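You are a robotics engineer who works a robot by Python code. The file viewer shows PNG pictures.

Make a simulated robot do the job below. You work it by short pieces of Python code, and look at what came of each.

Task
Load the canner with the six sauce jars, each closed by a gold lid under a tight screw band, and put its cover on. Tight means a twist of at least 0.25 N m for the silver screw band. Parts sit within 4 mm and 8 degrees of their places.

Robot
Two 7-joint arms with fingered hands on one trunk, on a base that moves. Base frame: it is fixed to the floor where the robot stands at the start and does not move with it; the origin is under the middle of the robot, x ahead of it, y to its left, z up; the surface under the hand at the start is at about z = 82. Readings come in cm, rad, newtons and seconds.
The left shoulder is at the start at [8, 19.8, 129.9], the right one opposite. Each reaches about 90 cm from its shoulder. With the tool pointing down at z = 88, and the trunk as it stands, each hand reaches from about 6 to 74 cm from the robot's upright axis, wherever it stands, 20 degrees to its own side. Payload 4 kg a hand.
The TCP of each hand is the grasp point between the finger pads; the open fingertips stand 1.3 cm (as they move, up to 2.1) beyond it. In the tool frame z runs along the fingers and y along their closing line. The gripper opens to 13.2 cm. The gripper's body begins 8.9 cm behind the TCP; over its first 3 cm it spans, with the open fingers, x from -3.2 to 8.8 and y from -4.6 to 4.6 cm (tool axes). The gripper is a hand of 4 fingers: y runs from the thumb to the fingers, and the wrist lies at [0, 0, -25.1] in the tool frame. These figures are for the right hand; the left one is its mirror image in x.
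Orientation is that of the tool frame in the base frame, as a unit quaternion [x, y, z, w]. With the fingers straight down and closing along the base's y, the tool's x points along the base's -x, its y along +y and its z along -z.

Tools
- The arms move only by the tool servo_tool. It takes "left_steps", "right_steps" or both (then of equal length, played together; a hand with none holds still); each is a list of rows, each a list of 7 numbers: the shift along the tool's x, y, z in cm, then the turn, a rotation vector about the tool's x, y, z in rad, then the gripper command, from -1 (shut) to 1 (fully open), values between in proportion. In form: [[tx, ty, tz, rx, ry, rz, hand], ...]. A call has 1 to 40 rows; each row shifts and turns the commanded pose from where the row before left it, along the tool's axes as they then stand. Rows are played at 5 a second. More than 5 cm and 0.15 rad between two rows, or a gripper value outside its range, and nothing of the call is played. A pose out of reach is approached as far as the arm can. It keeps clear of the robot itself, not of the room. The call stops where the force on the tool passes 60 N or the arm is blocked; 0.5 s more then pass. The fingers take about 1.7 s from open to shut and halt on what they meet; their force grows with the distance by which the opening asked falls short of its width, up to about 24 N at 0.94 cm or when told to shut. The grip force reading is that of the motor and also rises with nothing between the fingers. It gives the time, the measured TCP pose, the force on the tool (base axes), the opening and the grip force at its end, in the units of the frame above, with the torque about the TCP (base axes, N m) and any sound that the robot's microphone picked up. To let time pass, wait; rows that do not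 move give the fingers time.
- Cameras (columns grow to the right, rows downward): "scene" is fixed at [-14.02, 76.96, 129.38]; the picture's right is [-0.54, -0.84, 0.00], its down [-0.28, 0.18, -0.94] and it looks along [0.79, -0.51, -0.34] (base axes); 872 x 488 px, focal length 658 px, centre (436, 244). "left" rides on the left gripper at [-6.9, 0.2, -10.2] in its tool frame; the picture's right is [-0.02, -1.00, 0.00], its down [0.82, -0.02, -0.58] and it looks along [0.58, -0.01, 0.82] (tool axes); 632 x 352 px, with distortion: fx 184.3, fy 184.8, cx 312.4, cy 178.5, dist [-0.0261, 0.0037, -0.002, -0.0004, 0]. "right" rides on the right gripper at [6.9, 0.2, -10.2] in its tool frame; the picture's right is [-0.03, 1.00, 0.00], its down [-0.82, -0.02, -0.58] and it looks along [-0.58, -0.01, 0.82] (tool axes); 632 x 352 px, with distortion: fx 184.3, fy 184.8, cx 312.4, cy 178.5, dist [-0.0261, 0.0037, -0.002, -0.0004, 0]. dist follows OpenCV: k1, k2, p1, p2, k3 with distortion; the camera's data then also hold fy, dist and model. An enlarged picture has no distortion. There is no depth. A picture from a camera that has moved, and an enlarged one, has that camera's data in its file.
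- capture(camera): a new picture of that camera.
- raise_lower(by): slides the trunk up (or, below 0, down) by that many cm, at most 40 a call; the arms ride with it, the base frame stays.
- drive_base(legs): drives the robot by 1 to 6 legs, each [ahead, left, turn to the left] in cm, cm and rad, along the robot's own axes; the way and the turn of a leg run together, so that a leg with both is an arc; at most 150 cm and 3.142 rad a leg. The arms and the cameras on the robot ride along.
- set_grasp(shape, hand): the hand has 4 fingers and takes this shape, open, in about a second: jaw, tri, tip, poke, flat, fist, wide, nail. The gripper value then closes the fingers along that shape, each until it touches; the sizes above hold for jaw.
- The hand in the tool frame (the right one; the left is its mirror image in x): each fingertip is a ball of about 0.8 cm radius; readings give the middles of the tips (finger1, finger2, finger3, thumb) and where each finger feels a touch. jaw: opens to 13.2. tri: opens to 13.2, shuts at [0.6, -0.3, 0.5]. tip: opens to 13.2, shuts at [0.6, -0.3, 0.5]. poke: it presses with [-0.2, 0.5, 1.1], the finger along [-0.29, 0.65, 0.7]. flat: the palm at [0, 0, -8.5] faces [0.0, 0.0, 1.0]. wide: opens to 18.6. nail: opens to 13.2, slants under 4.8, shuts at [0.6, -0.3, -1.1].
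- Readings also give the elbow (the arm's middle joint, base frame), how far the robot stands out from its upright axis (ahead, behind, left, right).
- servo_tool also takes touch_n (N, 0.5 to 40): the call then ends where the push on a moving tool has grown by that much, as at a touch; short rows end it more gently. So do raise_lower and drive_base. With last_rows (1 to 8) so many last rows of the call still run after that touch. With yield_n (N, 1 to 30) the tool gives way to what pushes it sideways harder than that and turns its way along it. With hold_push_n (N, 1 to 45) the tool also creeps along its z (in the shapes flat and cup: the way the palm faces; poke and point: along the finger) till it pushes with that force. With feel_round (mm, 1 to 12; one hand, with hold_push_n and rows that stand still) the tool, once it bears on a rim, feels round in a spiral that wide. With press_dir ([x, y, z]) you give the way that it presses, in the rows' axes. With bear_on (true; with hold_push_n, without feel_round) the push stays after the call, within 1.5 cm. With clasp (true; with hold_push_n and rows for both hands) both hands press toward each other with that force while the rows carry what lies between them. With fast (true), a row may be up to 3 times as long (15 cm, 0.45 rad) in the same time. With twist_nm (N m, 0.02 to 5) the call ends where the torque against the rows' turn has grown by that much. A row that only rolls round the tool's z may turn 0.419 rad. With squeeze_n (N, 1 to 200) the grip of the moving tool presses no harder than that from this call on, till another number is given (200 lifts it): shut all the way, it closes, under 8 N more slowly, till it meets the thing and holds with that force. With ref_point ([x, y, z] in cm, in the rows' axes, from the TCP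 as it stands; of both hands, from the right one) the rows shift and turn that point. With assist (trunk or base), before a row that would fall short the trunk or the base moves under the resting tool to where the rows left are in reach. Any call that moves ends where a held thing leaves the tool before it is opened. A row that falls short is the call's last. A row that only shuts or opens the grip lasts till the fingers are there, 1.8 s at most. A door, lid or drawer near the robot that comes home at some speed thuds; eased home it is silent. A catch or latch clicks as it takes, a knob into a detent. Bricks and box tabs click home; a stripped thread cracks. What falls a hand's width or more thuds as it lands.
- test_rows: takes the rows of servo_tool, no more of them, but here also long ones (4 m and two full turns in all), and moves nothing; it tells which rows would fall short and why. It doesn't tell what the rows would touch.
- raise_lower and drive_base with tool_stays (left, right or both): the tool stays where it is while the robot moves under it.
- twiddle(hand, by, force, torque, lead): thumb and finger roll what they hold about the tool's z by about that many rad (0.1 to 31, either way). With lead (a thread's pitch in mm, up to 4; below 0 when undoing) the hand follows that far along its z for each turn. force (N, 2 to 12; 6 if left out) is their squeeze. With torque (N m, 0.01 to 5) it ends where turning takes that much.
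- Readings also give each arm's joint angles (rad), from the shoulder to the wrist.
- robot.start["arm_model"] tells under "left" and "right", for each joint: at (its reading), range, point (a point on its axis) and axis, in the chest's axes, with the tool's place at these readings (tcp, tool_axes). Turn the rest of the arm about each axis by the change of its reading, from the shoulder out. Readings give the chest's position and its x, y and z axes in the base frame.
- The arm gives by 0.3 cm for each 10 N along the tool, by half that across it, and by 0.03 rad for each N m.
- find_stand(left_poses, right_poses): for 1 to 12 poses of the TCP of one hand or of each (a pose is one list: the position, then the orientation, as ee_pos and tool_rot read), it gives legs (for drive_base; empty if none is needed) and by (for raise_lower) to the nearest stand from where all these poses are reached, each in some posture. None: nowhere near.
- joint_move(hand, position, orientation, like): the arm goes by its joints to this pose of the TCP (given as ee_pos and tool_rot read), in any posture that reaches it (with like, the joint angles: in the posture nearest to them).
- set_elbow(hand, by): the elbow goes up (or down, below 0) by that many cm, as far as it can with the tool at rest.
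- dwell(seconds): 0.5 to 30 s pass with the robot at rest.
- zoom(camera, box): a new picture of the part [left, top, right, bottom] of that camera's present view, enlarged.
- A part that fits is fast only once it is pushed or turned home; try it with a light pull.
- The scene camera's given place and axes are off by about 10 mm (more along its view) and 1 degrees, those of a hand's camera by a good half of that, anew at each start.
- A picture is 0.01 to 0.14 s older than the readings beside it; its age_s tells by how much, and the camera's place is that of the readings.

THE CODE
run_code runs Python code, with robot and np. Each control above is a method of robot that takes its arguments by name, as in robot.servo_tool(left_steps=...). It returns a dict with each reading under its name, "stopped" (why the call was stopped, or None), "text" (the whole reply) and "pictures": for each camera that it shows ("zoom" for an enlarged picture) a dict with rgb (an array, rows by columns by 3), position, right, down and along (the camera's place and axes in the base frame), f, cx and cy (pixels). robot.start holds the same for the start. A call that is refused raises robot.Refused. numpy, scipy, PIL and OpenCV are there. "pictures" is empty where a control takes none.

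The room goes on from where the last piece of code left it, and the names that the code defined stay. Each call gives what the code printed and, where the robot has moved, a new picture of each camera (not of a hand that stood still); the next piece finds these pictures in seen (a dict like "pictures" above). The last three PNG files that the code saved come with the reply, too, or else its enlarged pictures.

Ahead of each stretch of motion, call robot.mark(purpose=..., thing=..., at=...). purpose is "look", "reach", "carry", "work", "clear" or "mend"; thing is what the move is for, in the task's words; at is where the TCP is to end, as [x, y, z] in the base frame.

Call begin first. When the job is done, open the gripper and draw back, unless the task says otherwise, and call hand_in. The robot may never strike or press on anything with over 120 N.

Request:
begin()

```text
The code runs in /workdir/runs/start0.
time: 0.0
left_ee_pos: [43.58, 38.23, 98.77]
left_tool_rot: [0.0, 1.0, 0.001, 0.0]
left_force: [-0.1, 0.6, -0.6]
left_wrist_torque: [-0.01, 0.02, 0.01]
left_width: 13.18
left_grasp_force: 0.0
left_shape: jaw
left_fingertips: [[-1.83, 7.42, 0.52], [1.79, 7.43, 0.51], [1.86, -7.39, 0.5], [-1.85, -7.39, 0.5]]
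left_joint angles: [0.483, -0.374, 1.667, 0.752, 1.232, -2.794, 2.32]
left_elbow: [17.55, 24.87, 113.11]
right_ee_pos: [62.06, -49.75, 98.52]
right_tool_rot: [0.0, 1.0, 0.001, 0.0]
right_force: [0.9, -0.7, 0.3]
right_wrist_torque: [0.01, 0.0, 0.0]
right_width: 13.21
right_grasp_force: 0.1
right_shape: jaw
right_fingertips: [[1.81, 7.41, 0.5], [-1.83, 7.37, 0.5], [-1.8, -7.5, 0.5], [1.76, -7.44, 0.5]]
right_joint angles: [0.508, 1.098, -0.014, 0.81, 2.213, 2.426, 0.134]
right_elbow: [35.56, -35.17, 117.66]
trunk travel left (down, up): [-70.9, 13.1]
robot x, y, heading: [0.11, -0.08, -0.002]
stands out: [67.2, 27.5, 46.6, 58.1]
chest position: [0.33, -0.12, 129.97]
chest axes: [[1.0, 0.0, -0.0027], [0.0, 1.0, 0.0006], [0.0027, -0.0006, 1.0]]
at 0 s; pictures: scene, right, left
```

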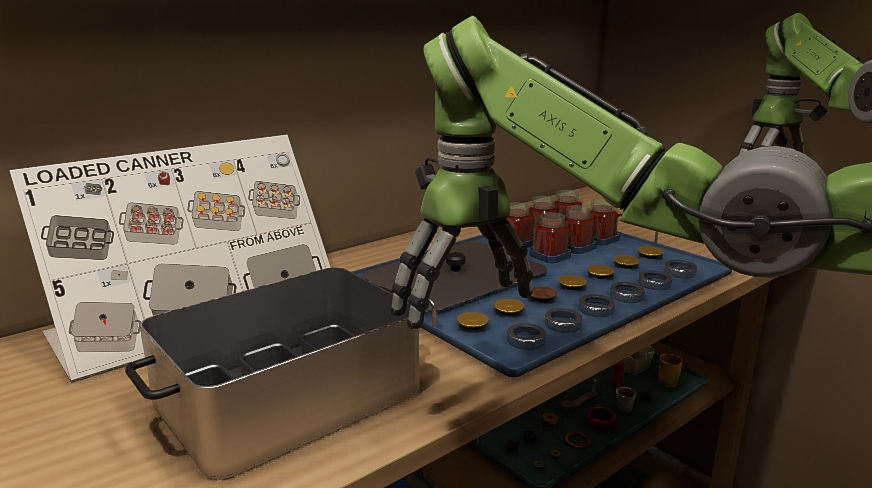

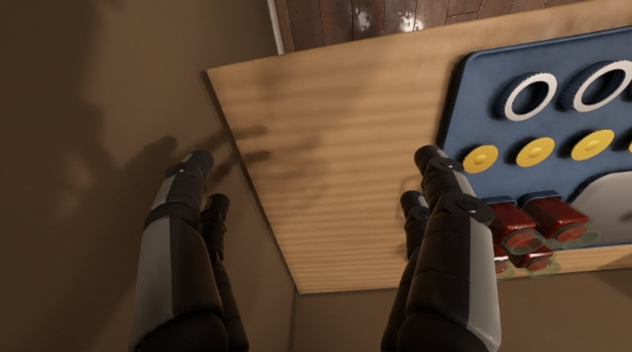

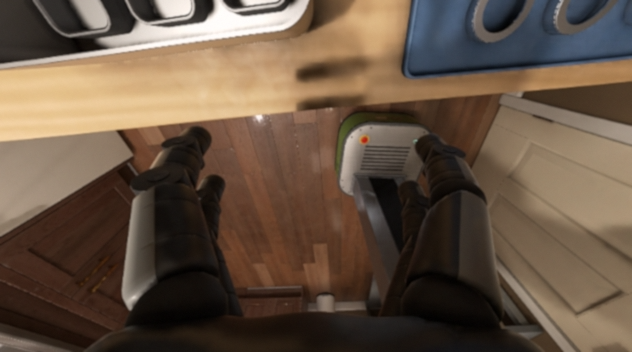

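```python
from PIL import Image
import json
print(robot.start.keys())
print(json.dumps(robot.start['arm_model'], default=str)[:4000])
for k,p in robot.start['pictures'].items():
    print(k,{a:b for a,b in p.items() if a!='rgb'})
r=robot.zoom(camera='scene', box=[0,120,340,390])
Image.fromarray(r['pictures']['zoom']['rgb']).save('z1.png')
print({a:b for a,b in r['pictures']['zoom'].items() if a!='rgb'}, r['pictures']['zoom']['rgb'].shape)
r=robot.zoom(camera='scene', box=[420,170,750,390])
Image.fromarray(r['pictures']['zoom']['rgb']).save('z2.png')
r=robot.zoom(camera='scene', box=[110,240,450,488])
Image.fromarray(r['pictures']['zoom']['rgb']).save('z3.png')
```

```text
dict_keys(['stopped', 'text', 'time', 'left_ee_pos', 'left_tool_rot', 'left_force', 'left_wrist_torque', 'left_width', 'left_grasp_force', 'left_shape', 'left_fingertips', 'left_joint angles', 'left_elbow', 'right_ee_pos', 'right_tool_rot', 'right_force', 'right_wrist_torque', 'right_width', 'right_grasp_force', 'right_shape', 'right_fingertips', 'right_joint angles', 'right_elbow', 'trunk travel left (down, up)', 'robot x, y, heading', 'stands out', 'chest position', 'chest axes', 'pictures', 'arm_model'])
{"left": {"at": [0.48311, -0.37315, 1.66696, 0.75224, 1.23238, -2.7934, 2.31954], "range": [[-1.8675, 1.8675], [-1.15192, 2.16421], [-0.45379, 1.65806], [0.03491, 2.56563], [-2.86234, 2.86234], [-2.86234, 2.86234], [-3.00197, 3.00197]], "point": [[7.62, 19.83, 10.03], [7.65, 19.83, 0.02], [2.27, 16.97, -15.63], [17.45, 24.94, -16.72], [26.59, 29.74, -15.43], [42.9, 38.31, -5.9], [42.94, 38.32, -12.9]], "axis": [[-0.0027, 0.0006, 1.0], [0.4646, -0.8855, 0.0018], [0.4646, -0.8855, 0.0018], [0.4646, -0.8855, 0.0018], [-0.7862, -0.4134, -0.4594], [-0.5926, -0.6345, 0.4963], [-0.0054, -0.0011, 1.0]], "slides":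 [false, false, false, false, false, false, false], "tcp": [43.04, 38.34, -31.04], "tool_axes": [[-1.0, 0.0006, -0.0054], [0.0006, 1.0, 0.0011], [0.0054, 0.0011, -1.0]]}, "right": {"at": [0.50859, 1.09746, -0.01379, 0.81018, 2.21343, 2.42636, 0.13352], "range": [[-1.8675, 1.8675], [-1.15192, 2.16421], [-0.45379, 1.65806], [0.03491, 2.56563], [-2.86234, 2.86234], [-2.86234, 2.86234], [-3.00197, 3.00197]], "point": [[7.62, -19.67, 10.05], [7.65, -19.68, 0.05], [20.72, -26.96, -7.57], [35.17, -35.01, -12.2], [44.26, -40.08, -12.49], [61.43, -49.65, -5.86], [61.46, -49.66, -12.86]], "axis": [[0.0027, -0.0006, -1.0], [-0.4869, -0.8735, -0.0008], [-0.4869, -0.8735, -0.0008], [-0.4869, -0.8735, -0.0008], [0.8274, -0.4615, 0.3199], [0.8605, 0.115, -0.4963], [0.0046, -0.0004, -1.0]], "slides": [false, false, false, false, false, false, false], "tcp": [61.54, -49.66, -30.99], "tool_axes": [[-1.0, 0.0002, -0.0046], [0.0002, 1.0, -0.0004], [0.0046, -0.0004, -1.0]]}}
scene {'position': array([-14.02,  76.96, 129.38]), 'right': array([-0.5367, -0.8438,  0.    ]), 'down': array([-0.2839,  0.1806, -0.9417]), 'along': array([ 0.7946, -0.5054, -0.3365]), 'f': 657.9, 'cx': 436.0, 'cy': 244.0, 'age_s': 0.036}
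right {'position': array([ 55.16, -49.47, 108.78]), 'right': array([2.560e-02, 9.997e-01, 6.000e-04]), 'down': array([ 0.8165, -0.0212,  0.5769]), 'along': array([ 0.5767, -0.0143, -0.8168]), 'f': 184.3, 'cx': 312.4, 'cy': 178.5, 'fy': 184.8, 'dist': array([-0.0261,  0.0037, -0.002 , -0.0004,  0.    ]), 'model': 'radial', 'age_s': 0.039}
left {'position': array([ 50.32,  38.44, 108.8 ]), 'right': array([ 0.0235, -0.9997, -0.0027]), 'down': array([-0.8159, -0.0207,  0.5779]), 'along': array([-0.5777, -0.0114, -0.8161]), 'f': 184.3, 'cx': 312.4, 'cy': 178.5, 'fy': 184.8, 'dist': array([-0.0261,  0.0037, -0.002 , -0.0004,  0.    ]), 'model': 'radial', 'age_s': 0.031}
{'position': array([-14.02,  76.96, 129.38]), 'right': array([-0.5367, -0.8438,  0.    ]), 'down': array([-0.2839,  0.1806, -0.9417]), 'along': array([ 0.7946, -0.5054, -0.3365]), 'f': 1189.1, 'cx': 788.0, 'cy': 224.1, 'age_s': 0.036} (488, 872, 3)
at 0 s; pictures: z1.png, z2.png, z3.png
```

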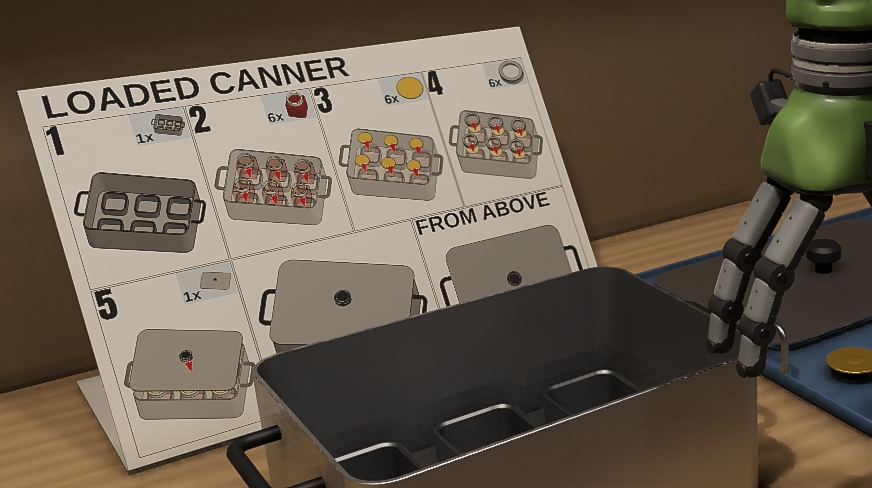

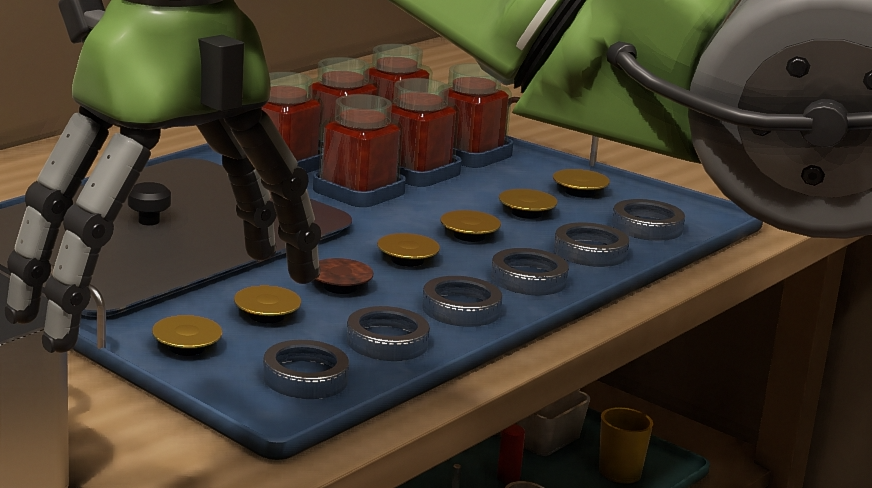

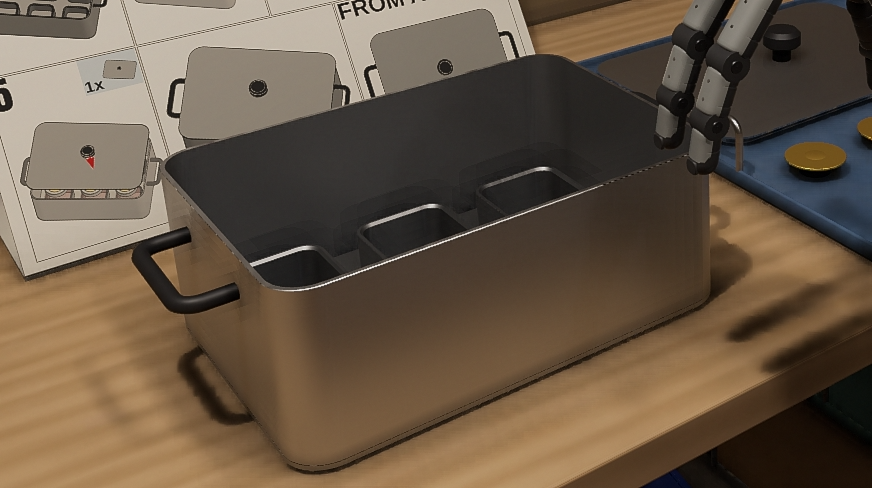

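```python
Z={}
def zoom(cam, box, name):
    r=robot.zoom(camera=cam, box=box)
    p=r['pictures']['zoom']; Z[name]=p
    Image.fromarray(p['rgb']).save(name+'.png')
    return p
zoom('scene',[490,180,640,270],'jars');
zoom('scene',[445,270,595,360],'lids1');
zoom('scene',[555,230,705,320],'lids2');
```

```text
at 0 s; pictures: jars.png, lids1.png, lids2.png
```

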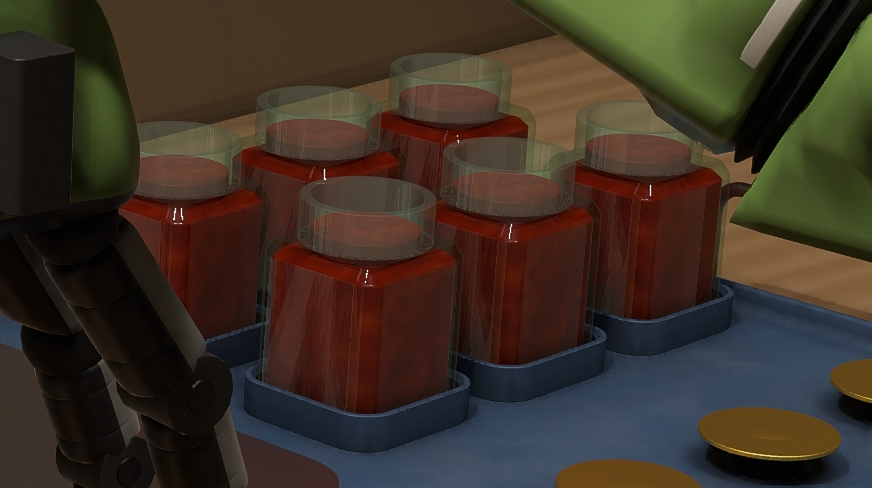

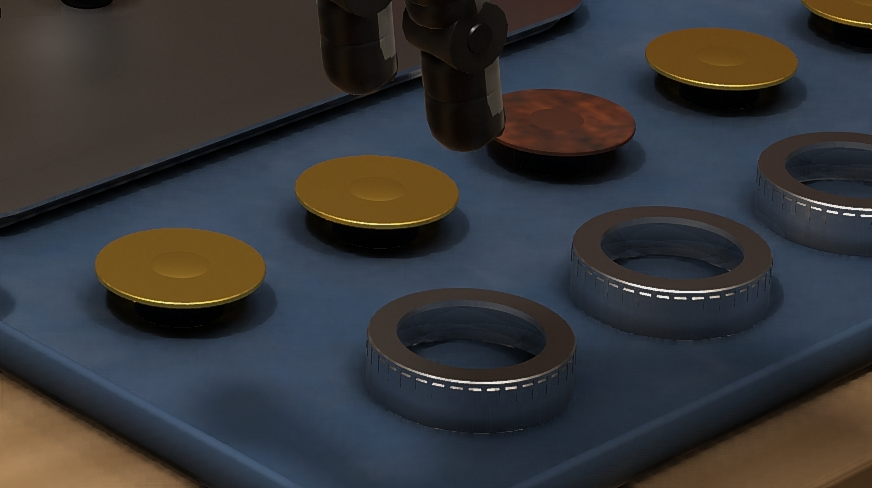

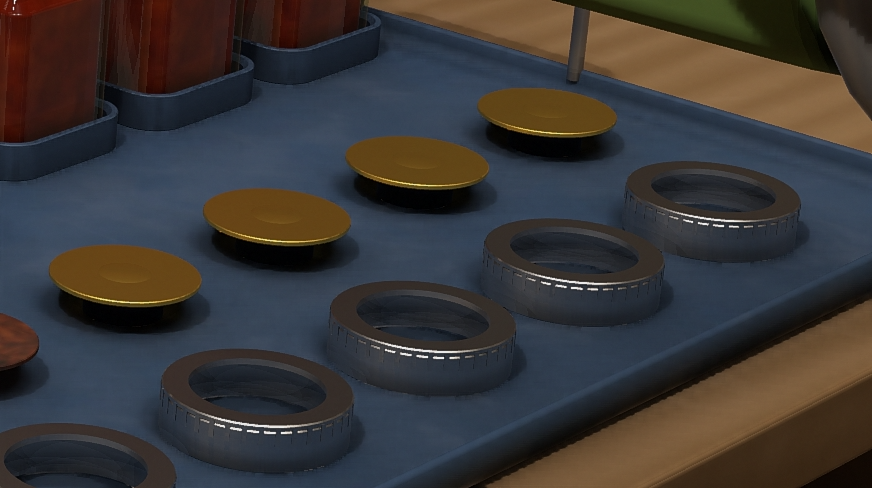

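```python
zoom('scene',[20,160,190,270],'c1');
zoom('scene',[160,135,320,260],'c2');
zoom('right',[440,30,632,290],'r1');
```

```text
at 0 s; pictures: c1.png, c2.png, r1.png
```

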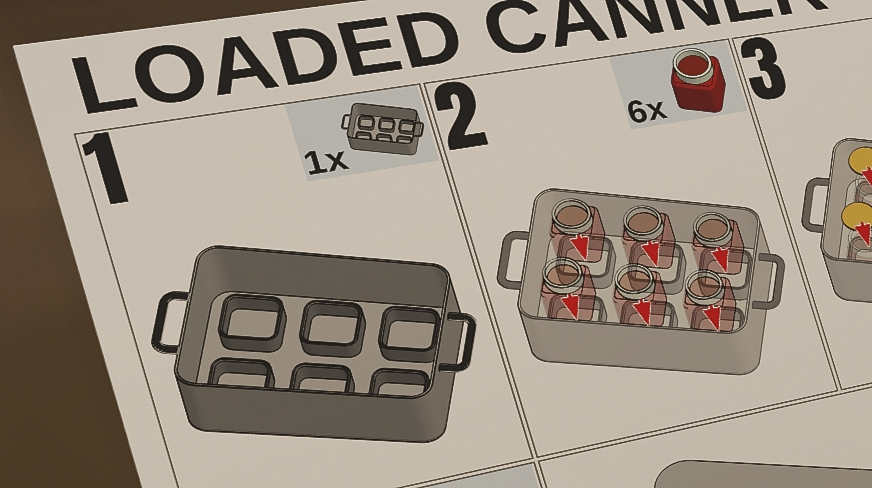

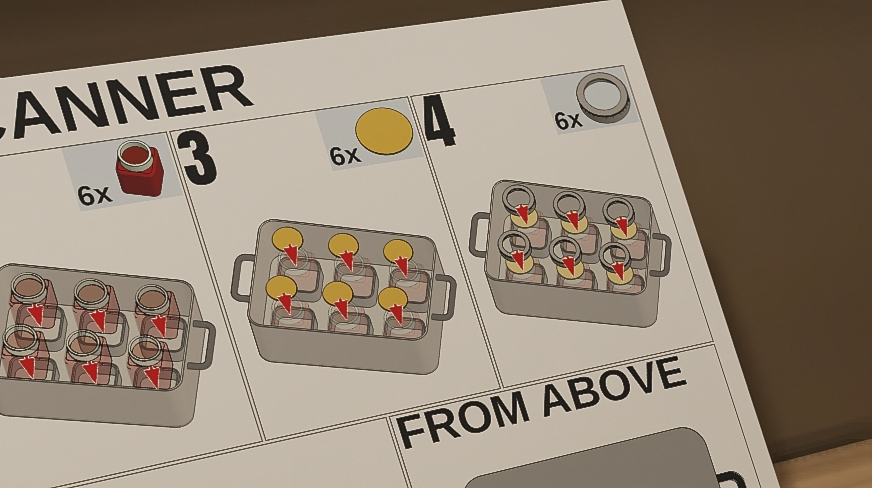

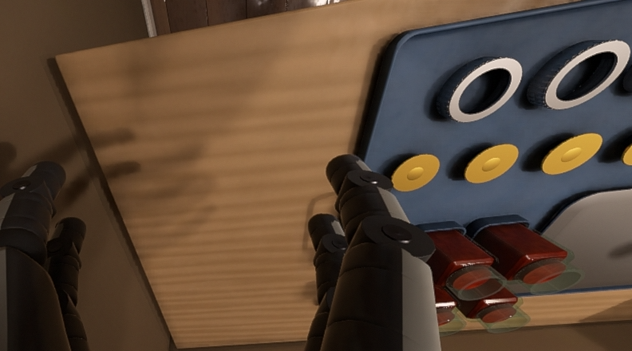

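```python
import cv2
from scipy.spatial.transform import Rotation as Rot
from scipy.optimize import least_squares
np.set_printoptions(precision=2, suppress=True, linewidth=160)
def Kd(p):
    K=np.array([[p['f'],0,p['cx']],[0,p.get('fy',p['f']),p['cy']],[0,0,1.]])
    d=np.array(p['dist'],float) if p.get('dist') is not None else np.zeros(5)
    return K,d
def Rc(p):
    R=np.array([p['right'],p['down'],p['along']],float).T
    U,_,Vt=np.linalg.svd(R); return U@Vt
def ray(p,uv):
    K,d=Kd(p)
    uv=np.array(uv,float).reshape(-1,1,2)
    n=cv2.undistortPointsIter(uv,K,d,None,None,(3,50,1e-9)).reshape(-1,2)
    v=np.c_[n,np.ones(len(n))]@Rc(p).T
    return v/np.linalg.norm(v,axis=1,keepdims=True)
def onz(p,uv,z):
    v=ray(p,uv); o=np.array(p['position'],float)
    t=(z-o[2])/v[:,2]
    out=o+v*t[:,None]
    return out[0] if np.ndim(uv)==1 else out
def proj(p,X):
    K,d=Kd(p); X1=np.array(X,float).reshape(-1,3)
    c=(X1-np.array(p['position']))@Rc(p)
    uv,_=cv2.projectPoints(c,np.zeros(3),np.zeros(3),K,d)
    uv=uv.reshape(-1,2)
    return uv[0] if np.ndim(X)==1 else uv
def tri(obs):
    A=np.zeros((3,3));b=np.zeros(3);L=[]
    for p,uv in obs:
        v=ray(p,uv)[0];o=np.array(p['position']);M=np.eye(3)-np.outer(v,v)
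        A+=M;b+=M@o;L.append((M,o))
    X=np.linalg.solve(A,b)
    return X,[round(float(np.linalg.norm(M@(X-o))),2) for M,o in L]
S0=robot.start['pictures']
sc=S0['scene']
# lids far end
print('lid7',tri([(Z['lids2'],(547,110)),(Z['r1'],(416,172))]))
print('lid6',tri([(Z['lids2'],(417,161)),(Z['r1'],(491,163))]))
print('lid5',tri([(Z['lids2'],(277,215)),(Z['r1'],(572,154))]))
print('band6',tri([(Z['lids2'],(713,190)),(Z['r1'],(486,90))]))
print('band5',tri([(Z['lids2'],(573,249)),(Z['r1'],(589,76))]))
for z in (83,84,85):
    print(z)
    print(onz(Z['lids1'],[(180,266),(377,190),(560,121),(721,57)],z))
    print(onz(Z['lids2'],[(125,274),(277,215),(417,161),(547,110)],z))
    print(onz(Z['lids1'],[(471,334),(671,247)],z), onz(Z['lids2'],[(257,387),(422,315),(573,249),(713,190)],z))
print('table edge',onz(S0['left'],[(0,139),(300,110),(632,84)],82), onz(S0['right'],[(208,69),(632,3),(300,293)],82), onz(sc,[(360,488),(760,280)],82))
print('canner bottom',onz(sc,[(225,478),(418,388),(160,400)],82))
for z in (93,94,95,96,97,98):
    print(z,onz(sc,[(141,322),(205,388),(340,267),(400,335)],z).tolist())
```

```text
lid7 (array([ 67.97, -25.26,  84.66]), [1.12, 1.12])
lid6 (array([ 67.12, -17.51,  84.54]), [1.12, 1.12])
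lid5 (array([66.24, -9.66, 84.52]), [1.17, 1.17])
band6 (array([ 59.36, -23.3 ,  84.71]), [1.24, 1.24])
band5 (array([ 58.43, -15.06,  84.71]), [1.25, 1.25])
83
[[62.48 21.38 83.  ]
 [63.52 13.23 83.  ]
 [64.48  5.02 83.  ]
 [65.61 -3.04 83.  ]]
[[ 65.59  -3.04  83.  ]
 [ 66.66 -11.22  83.  ]
 [ 67.69 -19.35  83.  ]
 [ 68.8  -27.58  83.  ]]
[[54.56 16.97 83.  ]
 [55.7   8.37 83.  ]] [[ 56.72  -0.17  83.  ]
 [ 57.87  -8.79  83.  ]
 [ 59.03 -17.44  83.  ]
 [ 60.06 -26.01  83.  ]]
84
[[60.83 22.58 84.  ]
 [61.84 14.6  84.  ]
 [62.79  6.57 84.  ]
 [63.89 -1.31 84.  ]]
[[ 63.88  -1.32  84.  ]
 [ 64.92  -9.32  84.  ]
 [ 65.93 -17.28  84.  ]
 [ 67.01 -25.33  84.  ]]
[[53.09 18.27 84.  ]
 [54.2   9.85 84.  ]] [[ 55.2    1.5   84.  ]
 [ 56.32  -6.94  84.  ]
 [ 57.45 -15.4   84.  ]
 [ 58.47 -23.79  84.  ]]
85
[[59.18 23.78 85.  ]
 [60.17 15.98 85.  ]
 [61.09  8.12 85.  ]
 [62.17  0.41 85.  ]]
[[ 62.16   0.41  85.  ]
 [ 63.18  -7.42  85.  ]
 [ 64.17 -15.2   85.  ]
 [ 65.23 -23.07  85.  ]]
[[51.61 19.56 85.  ]
 [52.7  11.33 85.  ]] [[ 53.67   3.16  85.  ]
 [ 54.77  -5.09  85.  ]
 [ 55.88 -13.36  85.  ]
 [ 56.87 -21.57  85.  ]]
table edge [[37.66 88.89 82.  ]
 [43.13 40.1  82.  ]
 [47.84 -4.82 82.  ]] [[ 56.84 -62.72  82.  ]
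 [ 51.7  -14.27  82.  ]
 [119.26 -55.1   82.  ]] [[ 37.89  53.4   82.  ]
 [ 48.83 -34.29  82.  ]]
canner bottom [[47.07 64.93 82.  ]
 [51.22 38.3  82.  ]
 [66.59 67.77 82.  ]]
93 [[67.29052921020048, 68.38446918036922, 93.0], [47.72345048985288, 65.58879193035047, 93.0], [70.96824033970557, 39.93468614027506, 93.0], [47.14232122836016, 43.11282678365592, 93.0]]
94 [[65.05549542212461, 68.62019020344869, 94.0], [46.026269332902544, 65.90135949686089, 94.0], [68.63211498677249, 40.95242428925045, 94.0], [45.46111393786097, 44.04320537673849, 94.0]]
95 [[62.820461634048726, 68.85591122652814, 95.0], [44.32908817595222, 66.21392706337133, 95.0], [66.29598963383941, 41.97016243822585, 95.0], [43.7799066473618, 44.973583969821064, 95.0]]
96 [[60.585427845972845, 69.0916322496076, 96.0], [42.631907019001886, 66.52649462988177, 96.0], [63.95986428090632, 42.987900587201246, 96.0], [42.09869935686261, 45.903962562903644, 96.0]]
97 [[58.35039405789696, 69.32735327268706, 97.0], [40.934725862051565, 66.83906219639219, 97.0], [61.62373892797325, 44.00563873617664, 97.0], [40.41749206636344, 46.83434115598622, 97.0]]
98 [[56.11536026982108, 69.56307429576653, 98.0], [39.23754470510124, 67.15162976290263, 98.0], [59.287613575040155, 45.02337688515204, 98.0], [38.73628477586425, 47.764719749068796, 98.0]]
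at 0 s; pictures: none, as the robot has not moved
```

```python
zoom('scene',[385,240,545,335],'s_tips');
zoom('left',[0,0,330,184],'l_a');
zoom('left',[320,0,632,174],'l_b');
for z in (90,91,92):
    print(z,onz(Z['jars'],[(368,197),(508,157),(637,120),(178,140),(318,104),(451,70)],z).tolist())
print(onz(Z['jars'],[(370,452),(520,402),(652,356)],82.5))
print('base front',[onz(S0['left'],(380,113),z) for z in (10,20,30)])
print('shelf',[onz(sc,[(735,385),(640,470)],z).tolist() for z in (40,50,60)])
print('leg',onz(sc,[(745,295),(770,285)],79))
```

```text
90 [[80.3570208240052, -10.895778811773098, 90.0], [81.37826835771769, -18.968180982899298, 90.0], [82.40305726168091, -26.967069718109173, 90.0], [90.02332603679089, -9.710226866333684, 90.0], [91.0223779090102, -17.786065250688665, 90.0], [92.01462727905766, -25.9758608672513, 90.0]]
91 [[77.96044843131844, -8.664804235547265, 91.0], [78.95576281282897, -16.53221904834116, 91.0], [79.95452863644776, -24.32798719606474, 91.0], [87.38129134819793, -7.509357722952942, 91.0], [88.35497369598303, -15.380121491148586, 91.0], [89.32202628162095, -23.361948707087464, 91.0]]
92 [[75.56387603863165, -6.433829659321432, 92.0], [76.53325726794024, -14.096257113783025, 92.0], [77.50600001121464, -21.688904674020336, 92.0], [84.73925665960496, -5.308488579572199, 92.0], [85.68756948295585, -12.974177731608478, 92.0], [86.62942528418424, -20.748036546923657, 92.0]]
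[[ 74.92  -6.7   82.5 ]
 [ 75.78 -14.92  82.5 ]
 [ 76.75 -22.85  82.5 ]]
base front [array([23.39,  2.42, 10.  ]), array([26.12,  6.07, 20.  ]), array([28.84,  9.71, 30.  ])]
shelf [[[67.30930303158026, -64.2001918542348, 40.0], [57.84423347473657, -18.516909686735133, 40.0]], [[58.2100299244444, -48.406928053134465, 50.0], [49.8039298861556, -7.83477613485158, 50.000000000000014]], [[49.11075681730854, -32.61366425203414, 60.0], [41.763626297574646, 2.847357417031958, 60.0]]]
leg [[ 50.02 -32.26  79.  ]
 [ 50.29 -40.65  79.  ]]
at 0 s; pictures: s_tips.png, l_a.png, l_b.png
```

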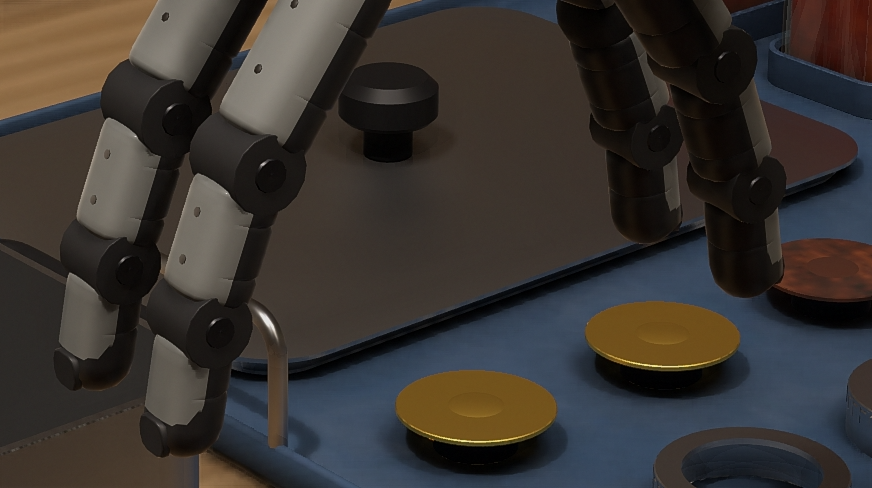

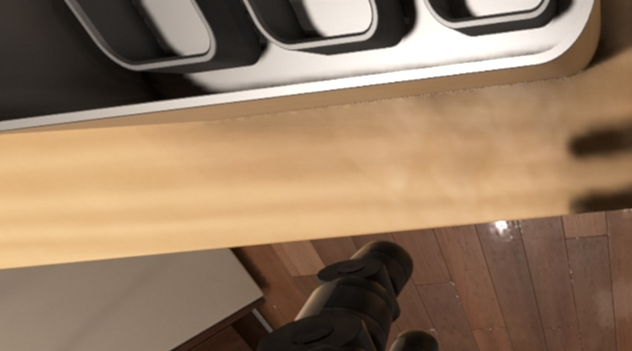

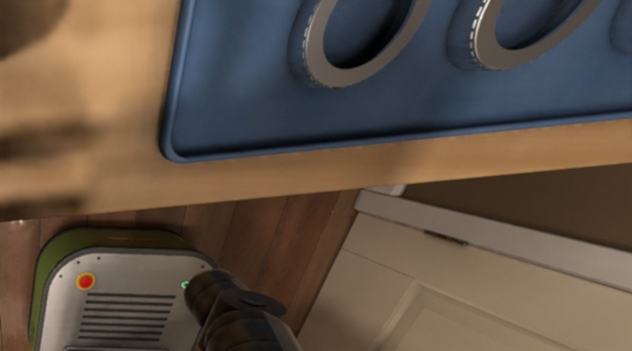

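```python
def tool_pose(r,h='left'):
    return np.array(r[h+'_ee_pos'],float), Rot.from_quat(r[h+'_tool_rot']).as_matrix()
def tips_w(r,h='left'):
    p,R=tool_pose(r,h); return p+np.array(r[h+'_fingertips'])@R.T
def gamma(img,g=0.55): return (255*(img/255.)**g).astype(np.uint8)
def save(img,name): Image.fromarray(np.ascontiguousarray(img)).save(name+'.png')
def sphere_outline(p,C,r,n=72):
    o=np.array(p['position']); v=C-o; d=np.linalg.norm(v); v/=d
    a=np.cross(v,Rc(p)[:,0]); a/=np.linalg.norm(a); b=np.cross(v,a)
    t=np.linspace(0,2*np.pi,n,endpoint=False)
    return C-v*r*r/d+r*np.sqrt(1-r*r/d/d)*(np.outer(np.cos(t),a)+np.outer(np.sin(t),b))
def draw(img,p,X,col=(0,255,0),s=1,rad=1):
    for u,v in proj(p,np.array(X).reshape(-1,3)):
        if abs(u)<5000 and abs(v)<5000: cv2.circle(img,(int(round((u+.0)*s)),int(round((v+.0)*s))),rad,col,-1)
R0=robot.start
a=zoom('left',[120,110,300,230],'lt1'); b=zoom('left',[340,110,520,230],'lt2')
ims=[]
for p in (a,b):
    im=gamma(p['rgb']).copy()
    for C in tips_w(R0): draw(im,p,sphere_outline(p,C,0.8,36))
    ims.append(im)
save(np.vstack(ims),'o1')
im=gamma(Z['s_tips']['rgb']).copy()
for C in tips_w(R0): draw(im,Z['s_tips'],sphere_outline(Z['s_tips'],C,0.8,36))
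save(im,'o2')
p=zoom('scene',[380,260,872,488],'under'); save(gamma(p['rgb'],0.45),'o3')
```

```text
at 0 s; pictures: o2.png, under.png, o3.png
```

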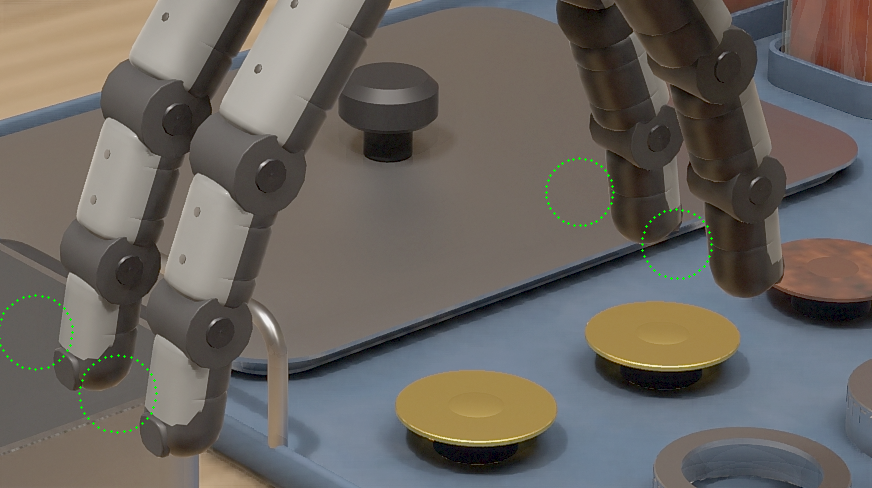

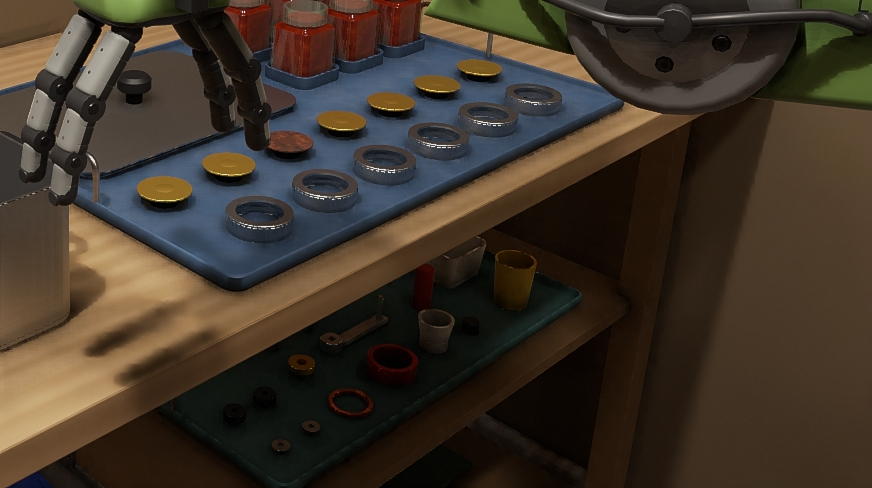

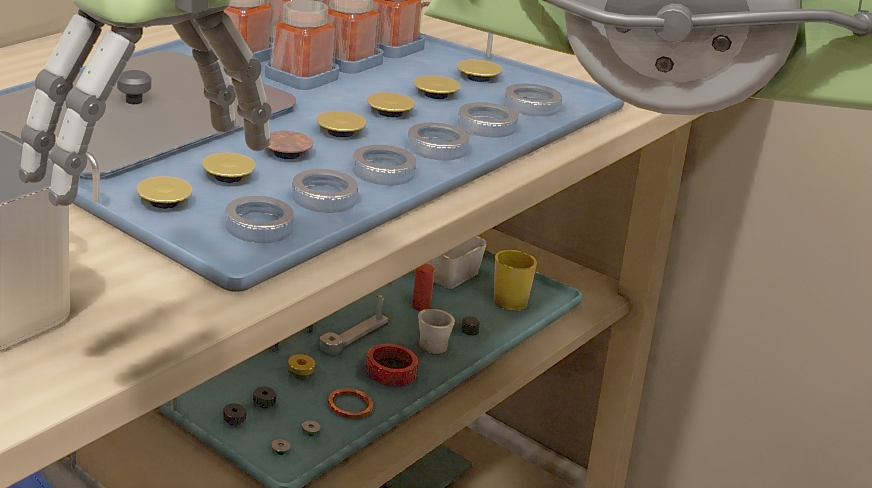

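View /workdir/runs/start0/o1.png

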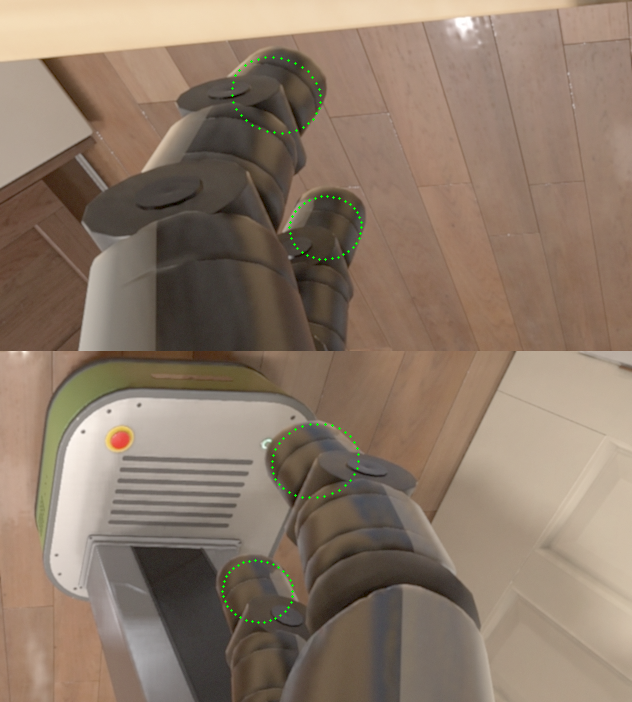

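```python
AM=robot.start['arm_model']
def fk(q,h='left',full=False):
    m=AM[h]; R=np.eye(3); t=np.zeros(3); pts=[];axs=[]
    for i in range(7):
        a=np.array(m['axis'][i]); a=a/np.linalg.norm(a); c=np.array(m['point'][i])
        pts.append(R@c+t); axs.append(R@a)
        Ri=Rot.from_rotvec(a*(q[i]-m['at'][i])).as_matrix()
        t=R@(c-Ri@c)+t; R=R@Ri
    P=R@np.array(m['tcp'])+t; T=R@np.array(m['tool_axes']).T
    return (P,T,np.array(pts),np.array(axs)) if full else (P,T)
def Rz(a): return Rot.from_rotvec([0,0,a]).as_matrix()
RD=np.diag([-1.,1,-1])
def Rdown(yaw): return Rz(yaw)@RD
def ik(P,T,base,cz,q0=None,h='left',w=0.02):
    Rb=Rz(base[2]); c=np.array([base[0],base[1],cz])+Rb@np.array([0.22,0,0])
    Pl=Rb.T@(np.array(P)-c); Tl=Rb.T@T
    rg=np.array(AM[h]['range']); q0=np.array(AM[h]['at'] if q0 is None else q0)
    q0=np.clip(q0,rg[:,0]+1e-3,rg[:,1]-1e-3)
    def f(q):
        p,t=fk(q,h); return np.r_[p-Pl,20*Rot.from_matrix(t@Tl.T).as_rotvec(),w*(q-q0)]
    s=least_squares(f,q0,bounds=(rg[:,0],rg[:,1]))
    return s.x,np.linalg.norm(s.fun[:6])
# coarse scene-camera correction
def corr(p,d):
    q=dict(p); R=Rc(p); R2=R@Rot.from_rotvec(d[3:]).as_matrix()
    q['position']=np.array(p['position'])+R@d[:3]; q['right'],q['down'],q['along']=R2.T
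    return q
tw=tips_w(R0)
obs_s=np.array([(97,353),(187,418),(746,263),(645,211)],float)
obs_l=[('lt1',0,(281,86)),('lt1',1,(329,219)),('lt2',2,(254,235)),('lt2',3,(311,106))]
sh=[(('lids2',(547,110)),('r1',(416,172))),(('lids2',(417,161)),('r1',(491,163))),(('lids2',(277,215)),('r1',(572,154))),(('lids2',(713,190)),('r1',(486,90))),(('lids2',(573,249)),('r1',(589,76)))]
def f(x):
    ds,dl,dr=x[:6],x[6:12],x[12:18]; X=x[18:].reshape(-1,3)
    res=[ds[:3]/1.0,ds[3:]/0.015,dl[:3]/0.4,dl[3:]/0.008,dr[:3]/0.4,dr[3:]/0.008]
    res.append(((proj(corr(Z['s_tips'],ds),tw)-obs_s)/2.5).ravel())
    for n,i,uv in obs_l: res.append((proj(corr(Z[n],dl),tw[i])-uv)/3)
    for Xi,((n1,u1),(n2,u2)) in zip(X,sh):
        res.append((proj(corr(Z[n1],ds),Xi)-u1)/2); res.append((proj(corr(Z[n2],dr),Xi)-u2)/1.5)
    res.append((X[:3,2]-X[:3,2].mean())/0.03); res.append((X[3:,2]-X[3:,2].mean())/0.03)
    return np.concatenate(res)
x0=np.r_[np.zeros(18),np.array([tri([(Z[a],u),(Z[b],v)])[0] for (a,u),(b,v) in sh]).ravel()]
s=least_squares(f,x0); x=s.x
DS,DL,DR=x[:6],x[6:12],x[12:18]
print(DS[:3],np.degrees(DS[3:]),DL[:3],np.degrees(DL[3:]),DR[:3],np.degrees(DR[3:])); print(x[18:].reshape(-1,3)); print(s.fun)
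J=corr(Z['jars'],DS)
for z in (90,91): print(z,onz(J,[(368,197),(508,157),(637,120),(178,140),(318,104),(451,70)],z).round(1).tolist())
print(onz(J,[(370,452),(520,402),(652,356)],82.5))
s2=corr(sc,DS)
print('canner bottom',onz(s2,[(225,478),(418,388),(160,400)],82))
print('table edge',onz(corr(S0['left'],DL),[(0,139),(300,110),(632,84)],82), onz(s2,[(360,488),(760,280)],82))
for z in (0,10,15,20,25): print(z,onz(corr(Z['lt2'],DL),[(170,40),(60,110),(42,210),(160,12),(290,60)],z).round(1).tolist())
```

```text
[-0.86 -0.08  0.8 ] [ 0.25 -0.45  0.14] [-0.01  0.15 -0.1 ] [-0.05  0.03 -0.29] [-0.1  -0.29  0.02] [ 0.11 -0.08 -0.4 ]
[[ 68.91 -24.2   84.19]
 [ 67.89 -16.3   84.18]
 [ 66.83  -8.35  84.19]
 [ 60.07 -22.32  84.37]
 [ 59.   -13.94  84.38]]
[-0.86 -0.08  0.8   0.29 -0.52  0.17 -0.03  0.38 -0.26 -0.11  0.07 -0.63 -0.25 -0.73  0.05  0.24 -0.18 -0.88  1.    0.52 -1.05 -0.51 -0.12  0.18  0.24 -0.09
  0.07  0.31 -0.16  0.1   0.06 -0.06  0.01 -0.29  0.02  0.39 -0.13  0.26  0.09 -0.18  0.23  0.2  -0.09 -0.15 -0.08 -0.37  0.06 -0.19  0.16  0.1  -0.16  0.05
 -0.25 -0.41  0.14 -0.13 -0.01 -0.12  0.12]
90 [[82.9, -10.4, 90.0], [83.9, -18.5, 90.0], [85.0, -26.6, 90.0], [92.8, -9.3, 90.0], [93.8, -17.4, 90.0], [94.8, -25.7, 90.0]]
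91 [[80.4, -8.2, 91.0], [81.5, -16.1, 91.0], [82.5, -23.9, 91.0], [90.1, -7.1, 91.0], [91.1, -15.0, 91.0], [92.1, -23.0, 91.0]]
[[ 77.29  -6.11  82.5 ]
 [ 78.19 -14.34  82.5 ]
 [ 79.2  -22.29  82.5 ]]
canner bottom [[48.79 65.67 82.  ]
 [53.1  38.99 82.  ]
 [68.59 68.63 82.  ]]
table edge [[37.2  89.49 82.  ]
 [42.98 40.15 82.  ]
 [47.94 -4.87 82.  ]] [[ 39.56  54.09  82.  ]
 [ 50.97 -33.48  82.  ]]
0 [[15.0, -3.6, 0.0], [-1.7, 17.4, 0.0], [-30.1, 18.5, 0.0], [20.6, -0.1, 0.0], [11.4, -30.2, 0.0]]
10 [[18.2, 0.3, 10.0], [3.0, 19.4, 10.0], [-22.7, 20.4, 10.0], [23.3, 3.4, 10.0], [15.0, -23.9, 10.0]]
15 [[19.8, 2.2, 15.0], [5.4, 20.3, 15.0], [-19.0, 21.3, 15.0], [24.7, 5.2, 15.0], [16.8, -20.8, 15.0]]
20 [[21.4, 4.2, 20.0], [7.8, 21.3, 20.0], [-15.4, 22.2, 20.0], [26.1, 7.0, 20.0], [18.6, -17.6, 20.0]]
25 [[23.1, 6.1, 25.0], [10.2, 22.3, 25.0], [-11.7, 23.1, 25.0], [27.4, 8.7, 25.0], [20.3, -14.5, 25.0]]
at 0 s; pictures: none, as the robot has not moved
```

```python
p=zoom('scene',[130,255,430,423],'can'); 
p2=zoom('scene',[130,340,430,488],'canb')
pl=zoom('left',[0,0,330,100],'l_can')
save(gamma(p['rgb'],0.6),'o1'); save(gamma(p2['rgb'],0.6),'o2'); save(pl['rgb'],'o3')
s2=corr(sc,DS)
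print('card base',onz(s2,[(72,381),(42,333)],82))
for z in (100,104,108): print(z,onz(s2,[(10,169),(288,135)],z).round(1).tolist())
U=corr(Z['under'],DS)
for z in (45,50,55): print('shelf',z,onz(U,[(628,305),(370,470)],z).round(1).tolist())
print('leg',onz(U,[(688,127),(645,150)],78))
```

```text
card base [[80.01 77.87 82.  ]
 [98.65 80.59 82.  ]]
100 [[141.9, 81.0, 100.0], [148.1, 20.7, 100.0]]
104 [[120.7, 80.5, 104.0], [126.1, 28.5, 104.0]]
108 [[99.5, 80.0, 108.0], [104.0, 36.2, 108.0]]
shelf 45 [[65.5, -55.4, 45.0], [59.8, -2.3, 45.0]]
shelf 50 [[60.8, -47.5, 50.0], [55.5, 2.4, 50.0]]
shelf 55 [[56.2, -39.6, 55.0], [51.2, 7.1, 55.0]]
leg [[ 54.18 -42.16  78.  ]
 [ 52.93 -32.47  78.  ]]
at 0 s; pictures: o1.png, o2.png, o3.png
```

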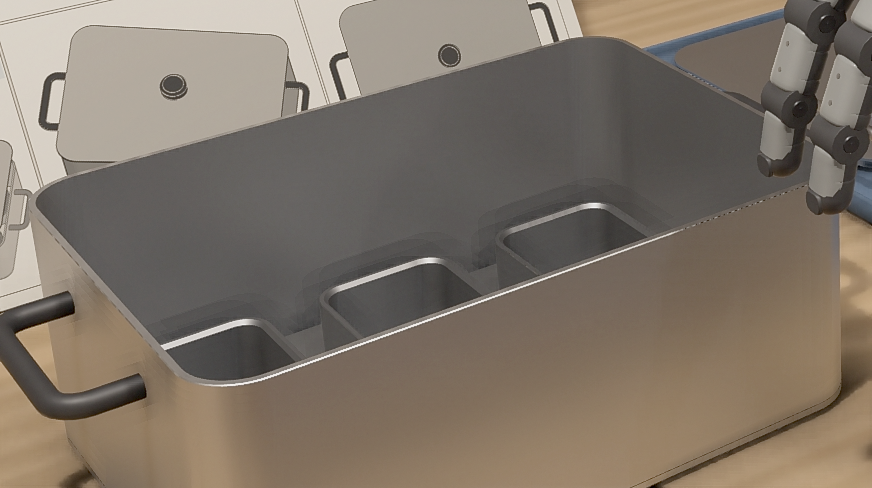

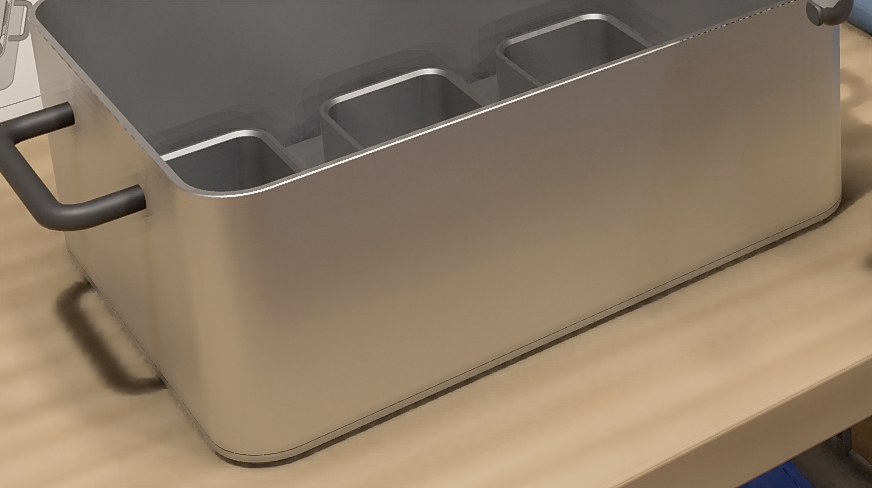

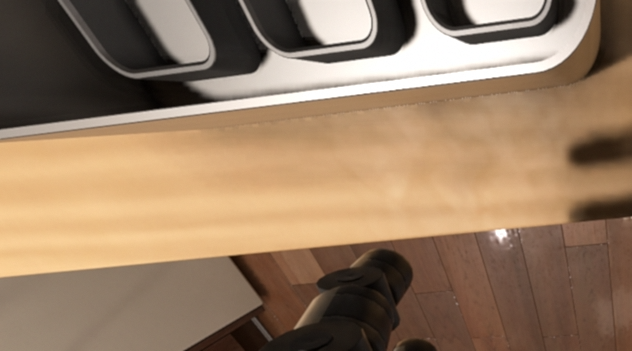

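```python
def sd_rr(P,c,yaw,hx,hy,r):
    q=(np.atleast_2d(P)[:,:2]-np.array(c))@Rz(yaw)[:2,:2]
    d=np.abs(q)-[hx-r,hy-r]
    return np.linalg.norm(np.maximum(d,0),axis=1)+np.minimum(d.max(1),0)-r
def rr_pts(c,yaw,hx,hy,r,z,n=12,m=8):
    P=[]
    for k,(sx,sy) in enumerate([(1,1),(-1,1),(-1,-1),(1,-1)]):
        for a in np.linspace(0,np.pi/2,m)+k*np.pi/2: P.append([sx*(hx-r)+r*np.cos(a),sy*(hy-r)+r*np.sin(a)])
    P=np.array(P); out=[]
    for k in range(4):
        out+=list(P[k*m:(k+1)*m]); a=P[(k+1)*m-1]; b=P[((k+1)*m)%(4*m)]
        out+=[a+(b-a)*t for t in np.linspace(0,1,n+2)[1:-1]]
    out=np.array(out)@Rz(yaw)[:2,:2].T+np.array(c)
    return np.c_[out,np.full(len(out),z)]
C1=corr(Z['can'],DS);C2=corr(Z['canb'],DS);LC=corr(Z['l_can'],DL)
rim_s=[(31,205),(60,177),(200,139),(400,84),(560,40),(595,36),(630,44),(700,80),(700,227),(500,294),(300,365),(222,387),(180,374),(120,311),(60,243)]
bot_s=[(260,467),(220,456),(310,453),(500,367),(700,277),(825,219),(150,362),(80,275)]
rim_l=[(0,139),(200,113),(400,88),(540,70),(578,50),(592,10)]
def f(x):
    c,yaw,hx,hy,r,z=x[:2],x[2],x[3],x[4],x[5],x[6]
    return np.r_[sd_rr(onz(C1,rim_s,z),c,yaw,hx,hy,r),sd_rr(onz(C2,bot_s,82.05),c,yaw,hx,hy,r),sd_rr(onz(LC,rim_l,z),c,yaw,hx,hy,r)]
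s=least_squares(f,[60,54,0.13,11,15,2.5,94]); print(s.x,np.degrees(s.x[2]),s.fun)
CAN=s.x
for z in (85,86,87):
    print(z,onz(C1,[(322,300),(385,263),(440,257),(498,240),(590,203),(245,318)],z).round(1).tolist(), onz(LC,[(130,75),(210,66),(290,56),(370,44),(450,32),(545,20)],z).round(1).tolist())
```

```text
[60.54 54.1   0.13 10.78 14.57  2.38 93.45] 7.381417235455648 [-0.12 -0.01 -0.06  0.01  0.08  0.   -0.03  0.03  0.18 -0.11 -0.1   0.05 -0.07  0.03  0.01 -0.01 -0.   -0.06 -0.13 -0.17 -0.3  -0.02  0.15  0.1   0.12  0.16
  0.17  0.18 -0.07]
85 [[68.3, 57.9, 85.0], [70.3, 54.3, 85.0], [69.4, 51.8, 85.0], [69.6, 48.7, 85.0], [70.9, 43.2, 85.0], [68.5, 61.4, 85.0]] [[50.9, 64.7, 85.0], [51.4, 60.0, 85.0], [52.0, 55.4, 85.0], [52.6, 50.8, 85.0], [53.2, 46.5, 85.0], [53.8, 41.5, 85.0]]
86 [[66.5, 58.3, 86.0], [68.4, 54.8, 86.0], [67.5, 52.4, 86.0], [67.7, 49.4, 86.0], [69.0, 44.0, 86.0], [66.7, 61.7, 86.0]] [[50.9, 63.6, 86.0], [51.4, 59.1, 86.0], [51.9, 54.7, 86.0], [52.5, 50.3, 86.0], [53.1, 46.1, 86.0], [53.6, 41.3, 86.0]]
87 [[64.6, 58.8, 87.0], [66.5, 55.3, 87.0], [65.7, 52.9, 87.0], [65.8, 50.0, 87.0], [67.1, 44.8, 87.0], [64.9, 62.1, 87.0]] [[50.9, 62.5, 87.0], [51.3, 58.2, 87.0], [51.8, 54.0, 87.0], [52.4, 49.8, 87.0], [53.0, 45.8, 87.0], [53.5, 41.2, 87.0]]
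at 0 s; pictures: none, as the robot has not moved
```

```python
YT=np.radians(7.4); dd=np.array([np.cos(YT),np.sin(YT),0]); uu=np.array([-np.sin(YT),np.cos(YT),0])
jars0=np.array([(80.6,-8.4),(81.6,-16.3),(82.6,-24.2),(90.3,-7.2),(91.3,-15.1),(92.3,-23)])
pk0=np.array([np.r_[CAN[:2],0]+a*5*dd+b*9*uu for a in (1,-1) for b in (1,0,-1)])[:,:2]
print(pk0)
TJ=Rdown(YT-np.pi/2)
def check(base,cz,pts,T=TJ,verbose=True):
    out=[]
    for P in pts:
        az=np.arctan2(P[1]-base[1]-15,P[0]-base[0]-15)-base[2]
        q0=np.array([az,0.6,0.8,0.7,1.2,-2.6,2.32+(np.arctan2(-T[1,0],-T[0,0])-az-base[2]+0.483)])
        q,e=ik(P,T,base,cz,q0,w=0.002); out.append(e)
        if verbose: print(np.round(P,1),q,round(e,2))
    return out
for base,cz in [((24.2,-6.7,np.radians(-25)),126),((23.5,-5.3,np.radians(-30)),126)]:
    print(base,cz)
    check(base,cz,[np.r_[jars0[5],90],np.r_[jars0[5],100],np.r_[jars0[0],90],np.r_[jars0[0],100],np.r_[pk0[0],104],np.r_[pk0[0],90],np.r_[pk0[3],104],np.r_[pk0[3],90],np.r_[pk0[5],104],np.r_[pk0[5],90],(78,25,104)])
# max reach
for dz in (0,-5,-10,-15):
    for r in np.arange(66,55,-0.5):
        q,e=ik((7.85+r,19.8,130+dz-25.1),Rdown(-1.5),(0,0,0),130,[0,1.2,0.1,0.1,1.2,-2.2,1.2],w=0.001)
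        if e<0.05: print(dz,r,q); break
```

```text
[[64.34 63.67]
 [65.5  54.75]
 [66.66 45.82]
 [54.42 62.38]
 [55.58 53.46]
 [56.74 44.53]]
(24.2, -6.7, np.float64(-0.4363323129985824)) 126
[ 92.3 -23.   90. ] [-0.1   0.92  0.27  0.55  0.77 -2.18  1.43] 0.0
[ 92.3 -23.  100. ] [-0.1   0.99  0.4   0.54  1.   -2.52  1.66] 0.0
[80.6 -8.4 90. ] [ 0.06 -0.07  1.14  0.98  1.25 -2.81  1.76] 0.0
[ 80.6  -8.4 100. ] [ 0.06 -0.06  1.66  0.47  1.3  -2.86  1.81] 0.57
[ 64.3  63.7 104. ] [ 1.59  1.05  0.45  0.49  1.09 -2.63  0.07] 0.0
[64.3 63.7 90. ] [ 1.59  0.92  0.28  0.56  0.77 -2.19 -0.26] 0.0
[ 54.4  62.4 104. ] [ 1.74  0.73  0.91  0.41  1.25 -2.82  0.08] 0.0
[54.4 62.4 90. ] [ 1.74  0.61  0.54  0.76  0.94 -2.45 -0.24] 0.0
[ 56.7  44.5 104. ] [ 1.57 -0.32  1.66  0.9   1.29 -2.86  0.29] 5.11
[56.7 44.5 90. ] [ 1.57 -0.27  1.28  1.04  1.28 -2.85  0.28] 0.0
[ 78  25 104] [ 0.86 -0.16  1.66  0.69  1.29 -2.86  1.01] 4.34
(23.5, -5.3, np.float64(-0.5235987755982988)) 126
[ 92.3 -23.   90. ] [-0.01  0.88  0.31  0.58  0.79 -2.21  1.45] 0.0
[ 92.3 -23.  100. ] [-0.01  0.96  0.44  0.55  1.02 -2.55  1.69] 0.0
[80.6 -8.4 90. ] [ 0.14 -0.1   1.16  0.99  1.26 -2.82  1.77] 0.0
[ 80.6  -8.4 100. ] [ 0.14 -0.09  1.66  0.51  1.3  -2.86  1.81] 0.91
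[ 64.3  63.7 104. ] [ 1.69  1.04  0.47  0.49  1.1  -2.65  0.07] 0.0
[64.3 63.7 90. ] [ 1.69  0.9   0.29  0.57  0.78 -2.2  -0.25] 0.0
[ 54.4  62.4 104. ] [ 1.84  0.72  0.92  0.41  1.26 -2.83  0.08] 0.0
[54.4 62.4 90. ] [ 1.84  0.6   0.54  0.76  0.95 -2.45 -0.24] 0.0
[ 56.7  44.5 104. ] [ 1.67 -0.34  1.66  0.93  1.29 -2.86  0.28] 5.19
[56.7 44.5 90. ] [ 1.67 -0.28  1.29  1.05  1.29 -2.86  0.28] 0.0
[ 78  25 104] [ 0.95 -0.21  1.66  0.76  1.29 -2.86  1.  ] 4.6
0 64.5 [-0.    1.43 -0.02  0.33  0.75 -2.16  0.82]
-5 64.5 [-0.    1.45 -0.15  0.33  0.66 -1.99  0.73]
-10 64.0 [-0.    1.41 -0.21  0.33  0.59 -1.86  0.66]
-15 63.0 [-0.    1.33 -0.21  0.33  0.54 -1.75  0.61]
at 0 s; pictures: none, as the robot has not moved
```

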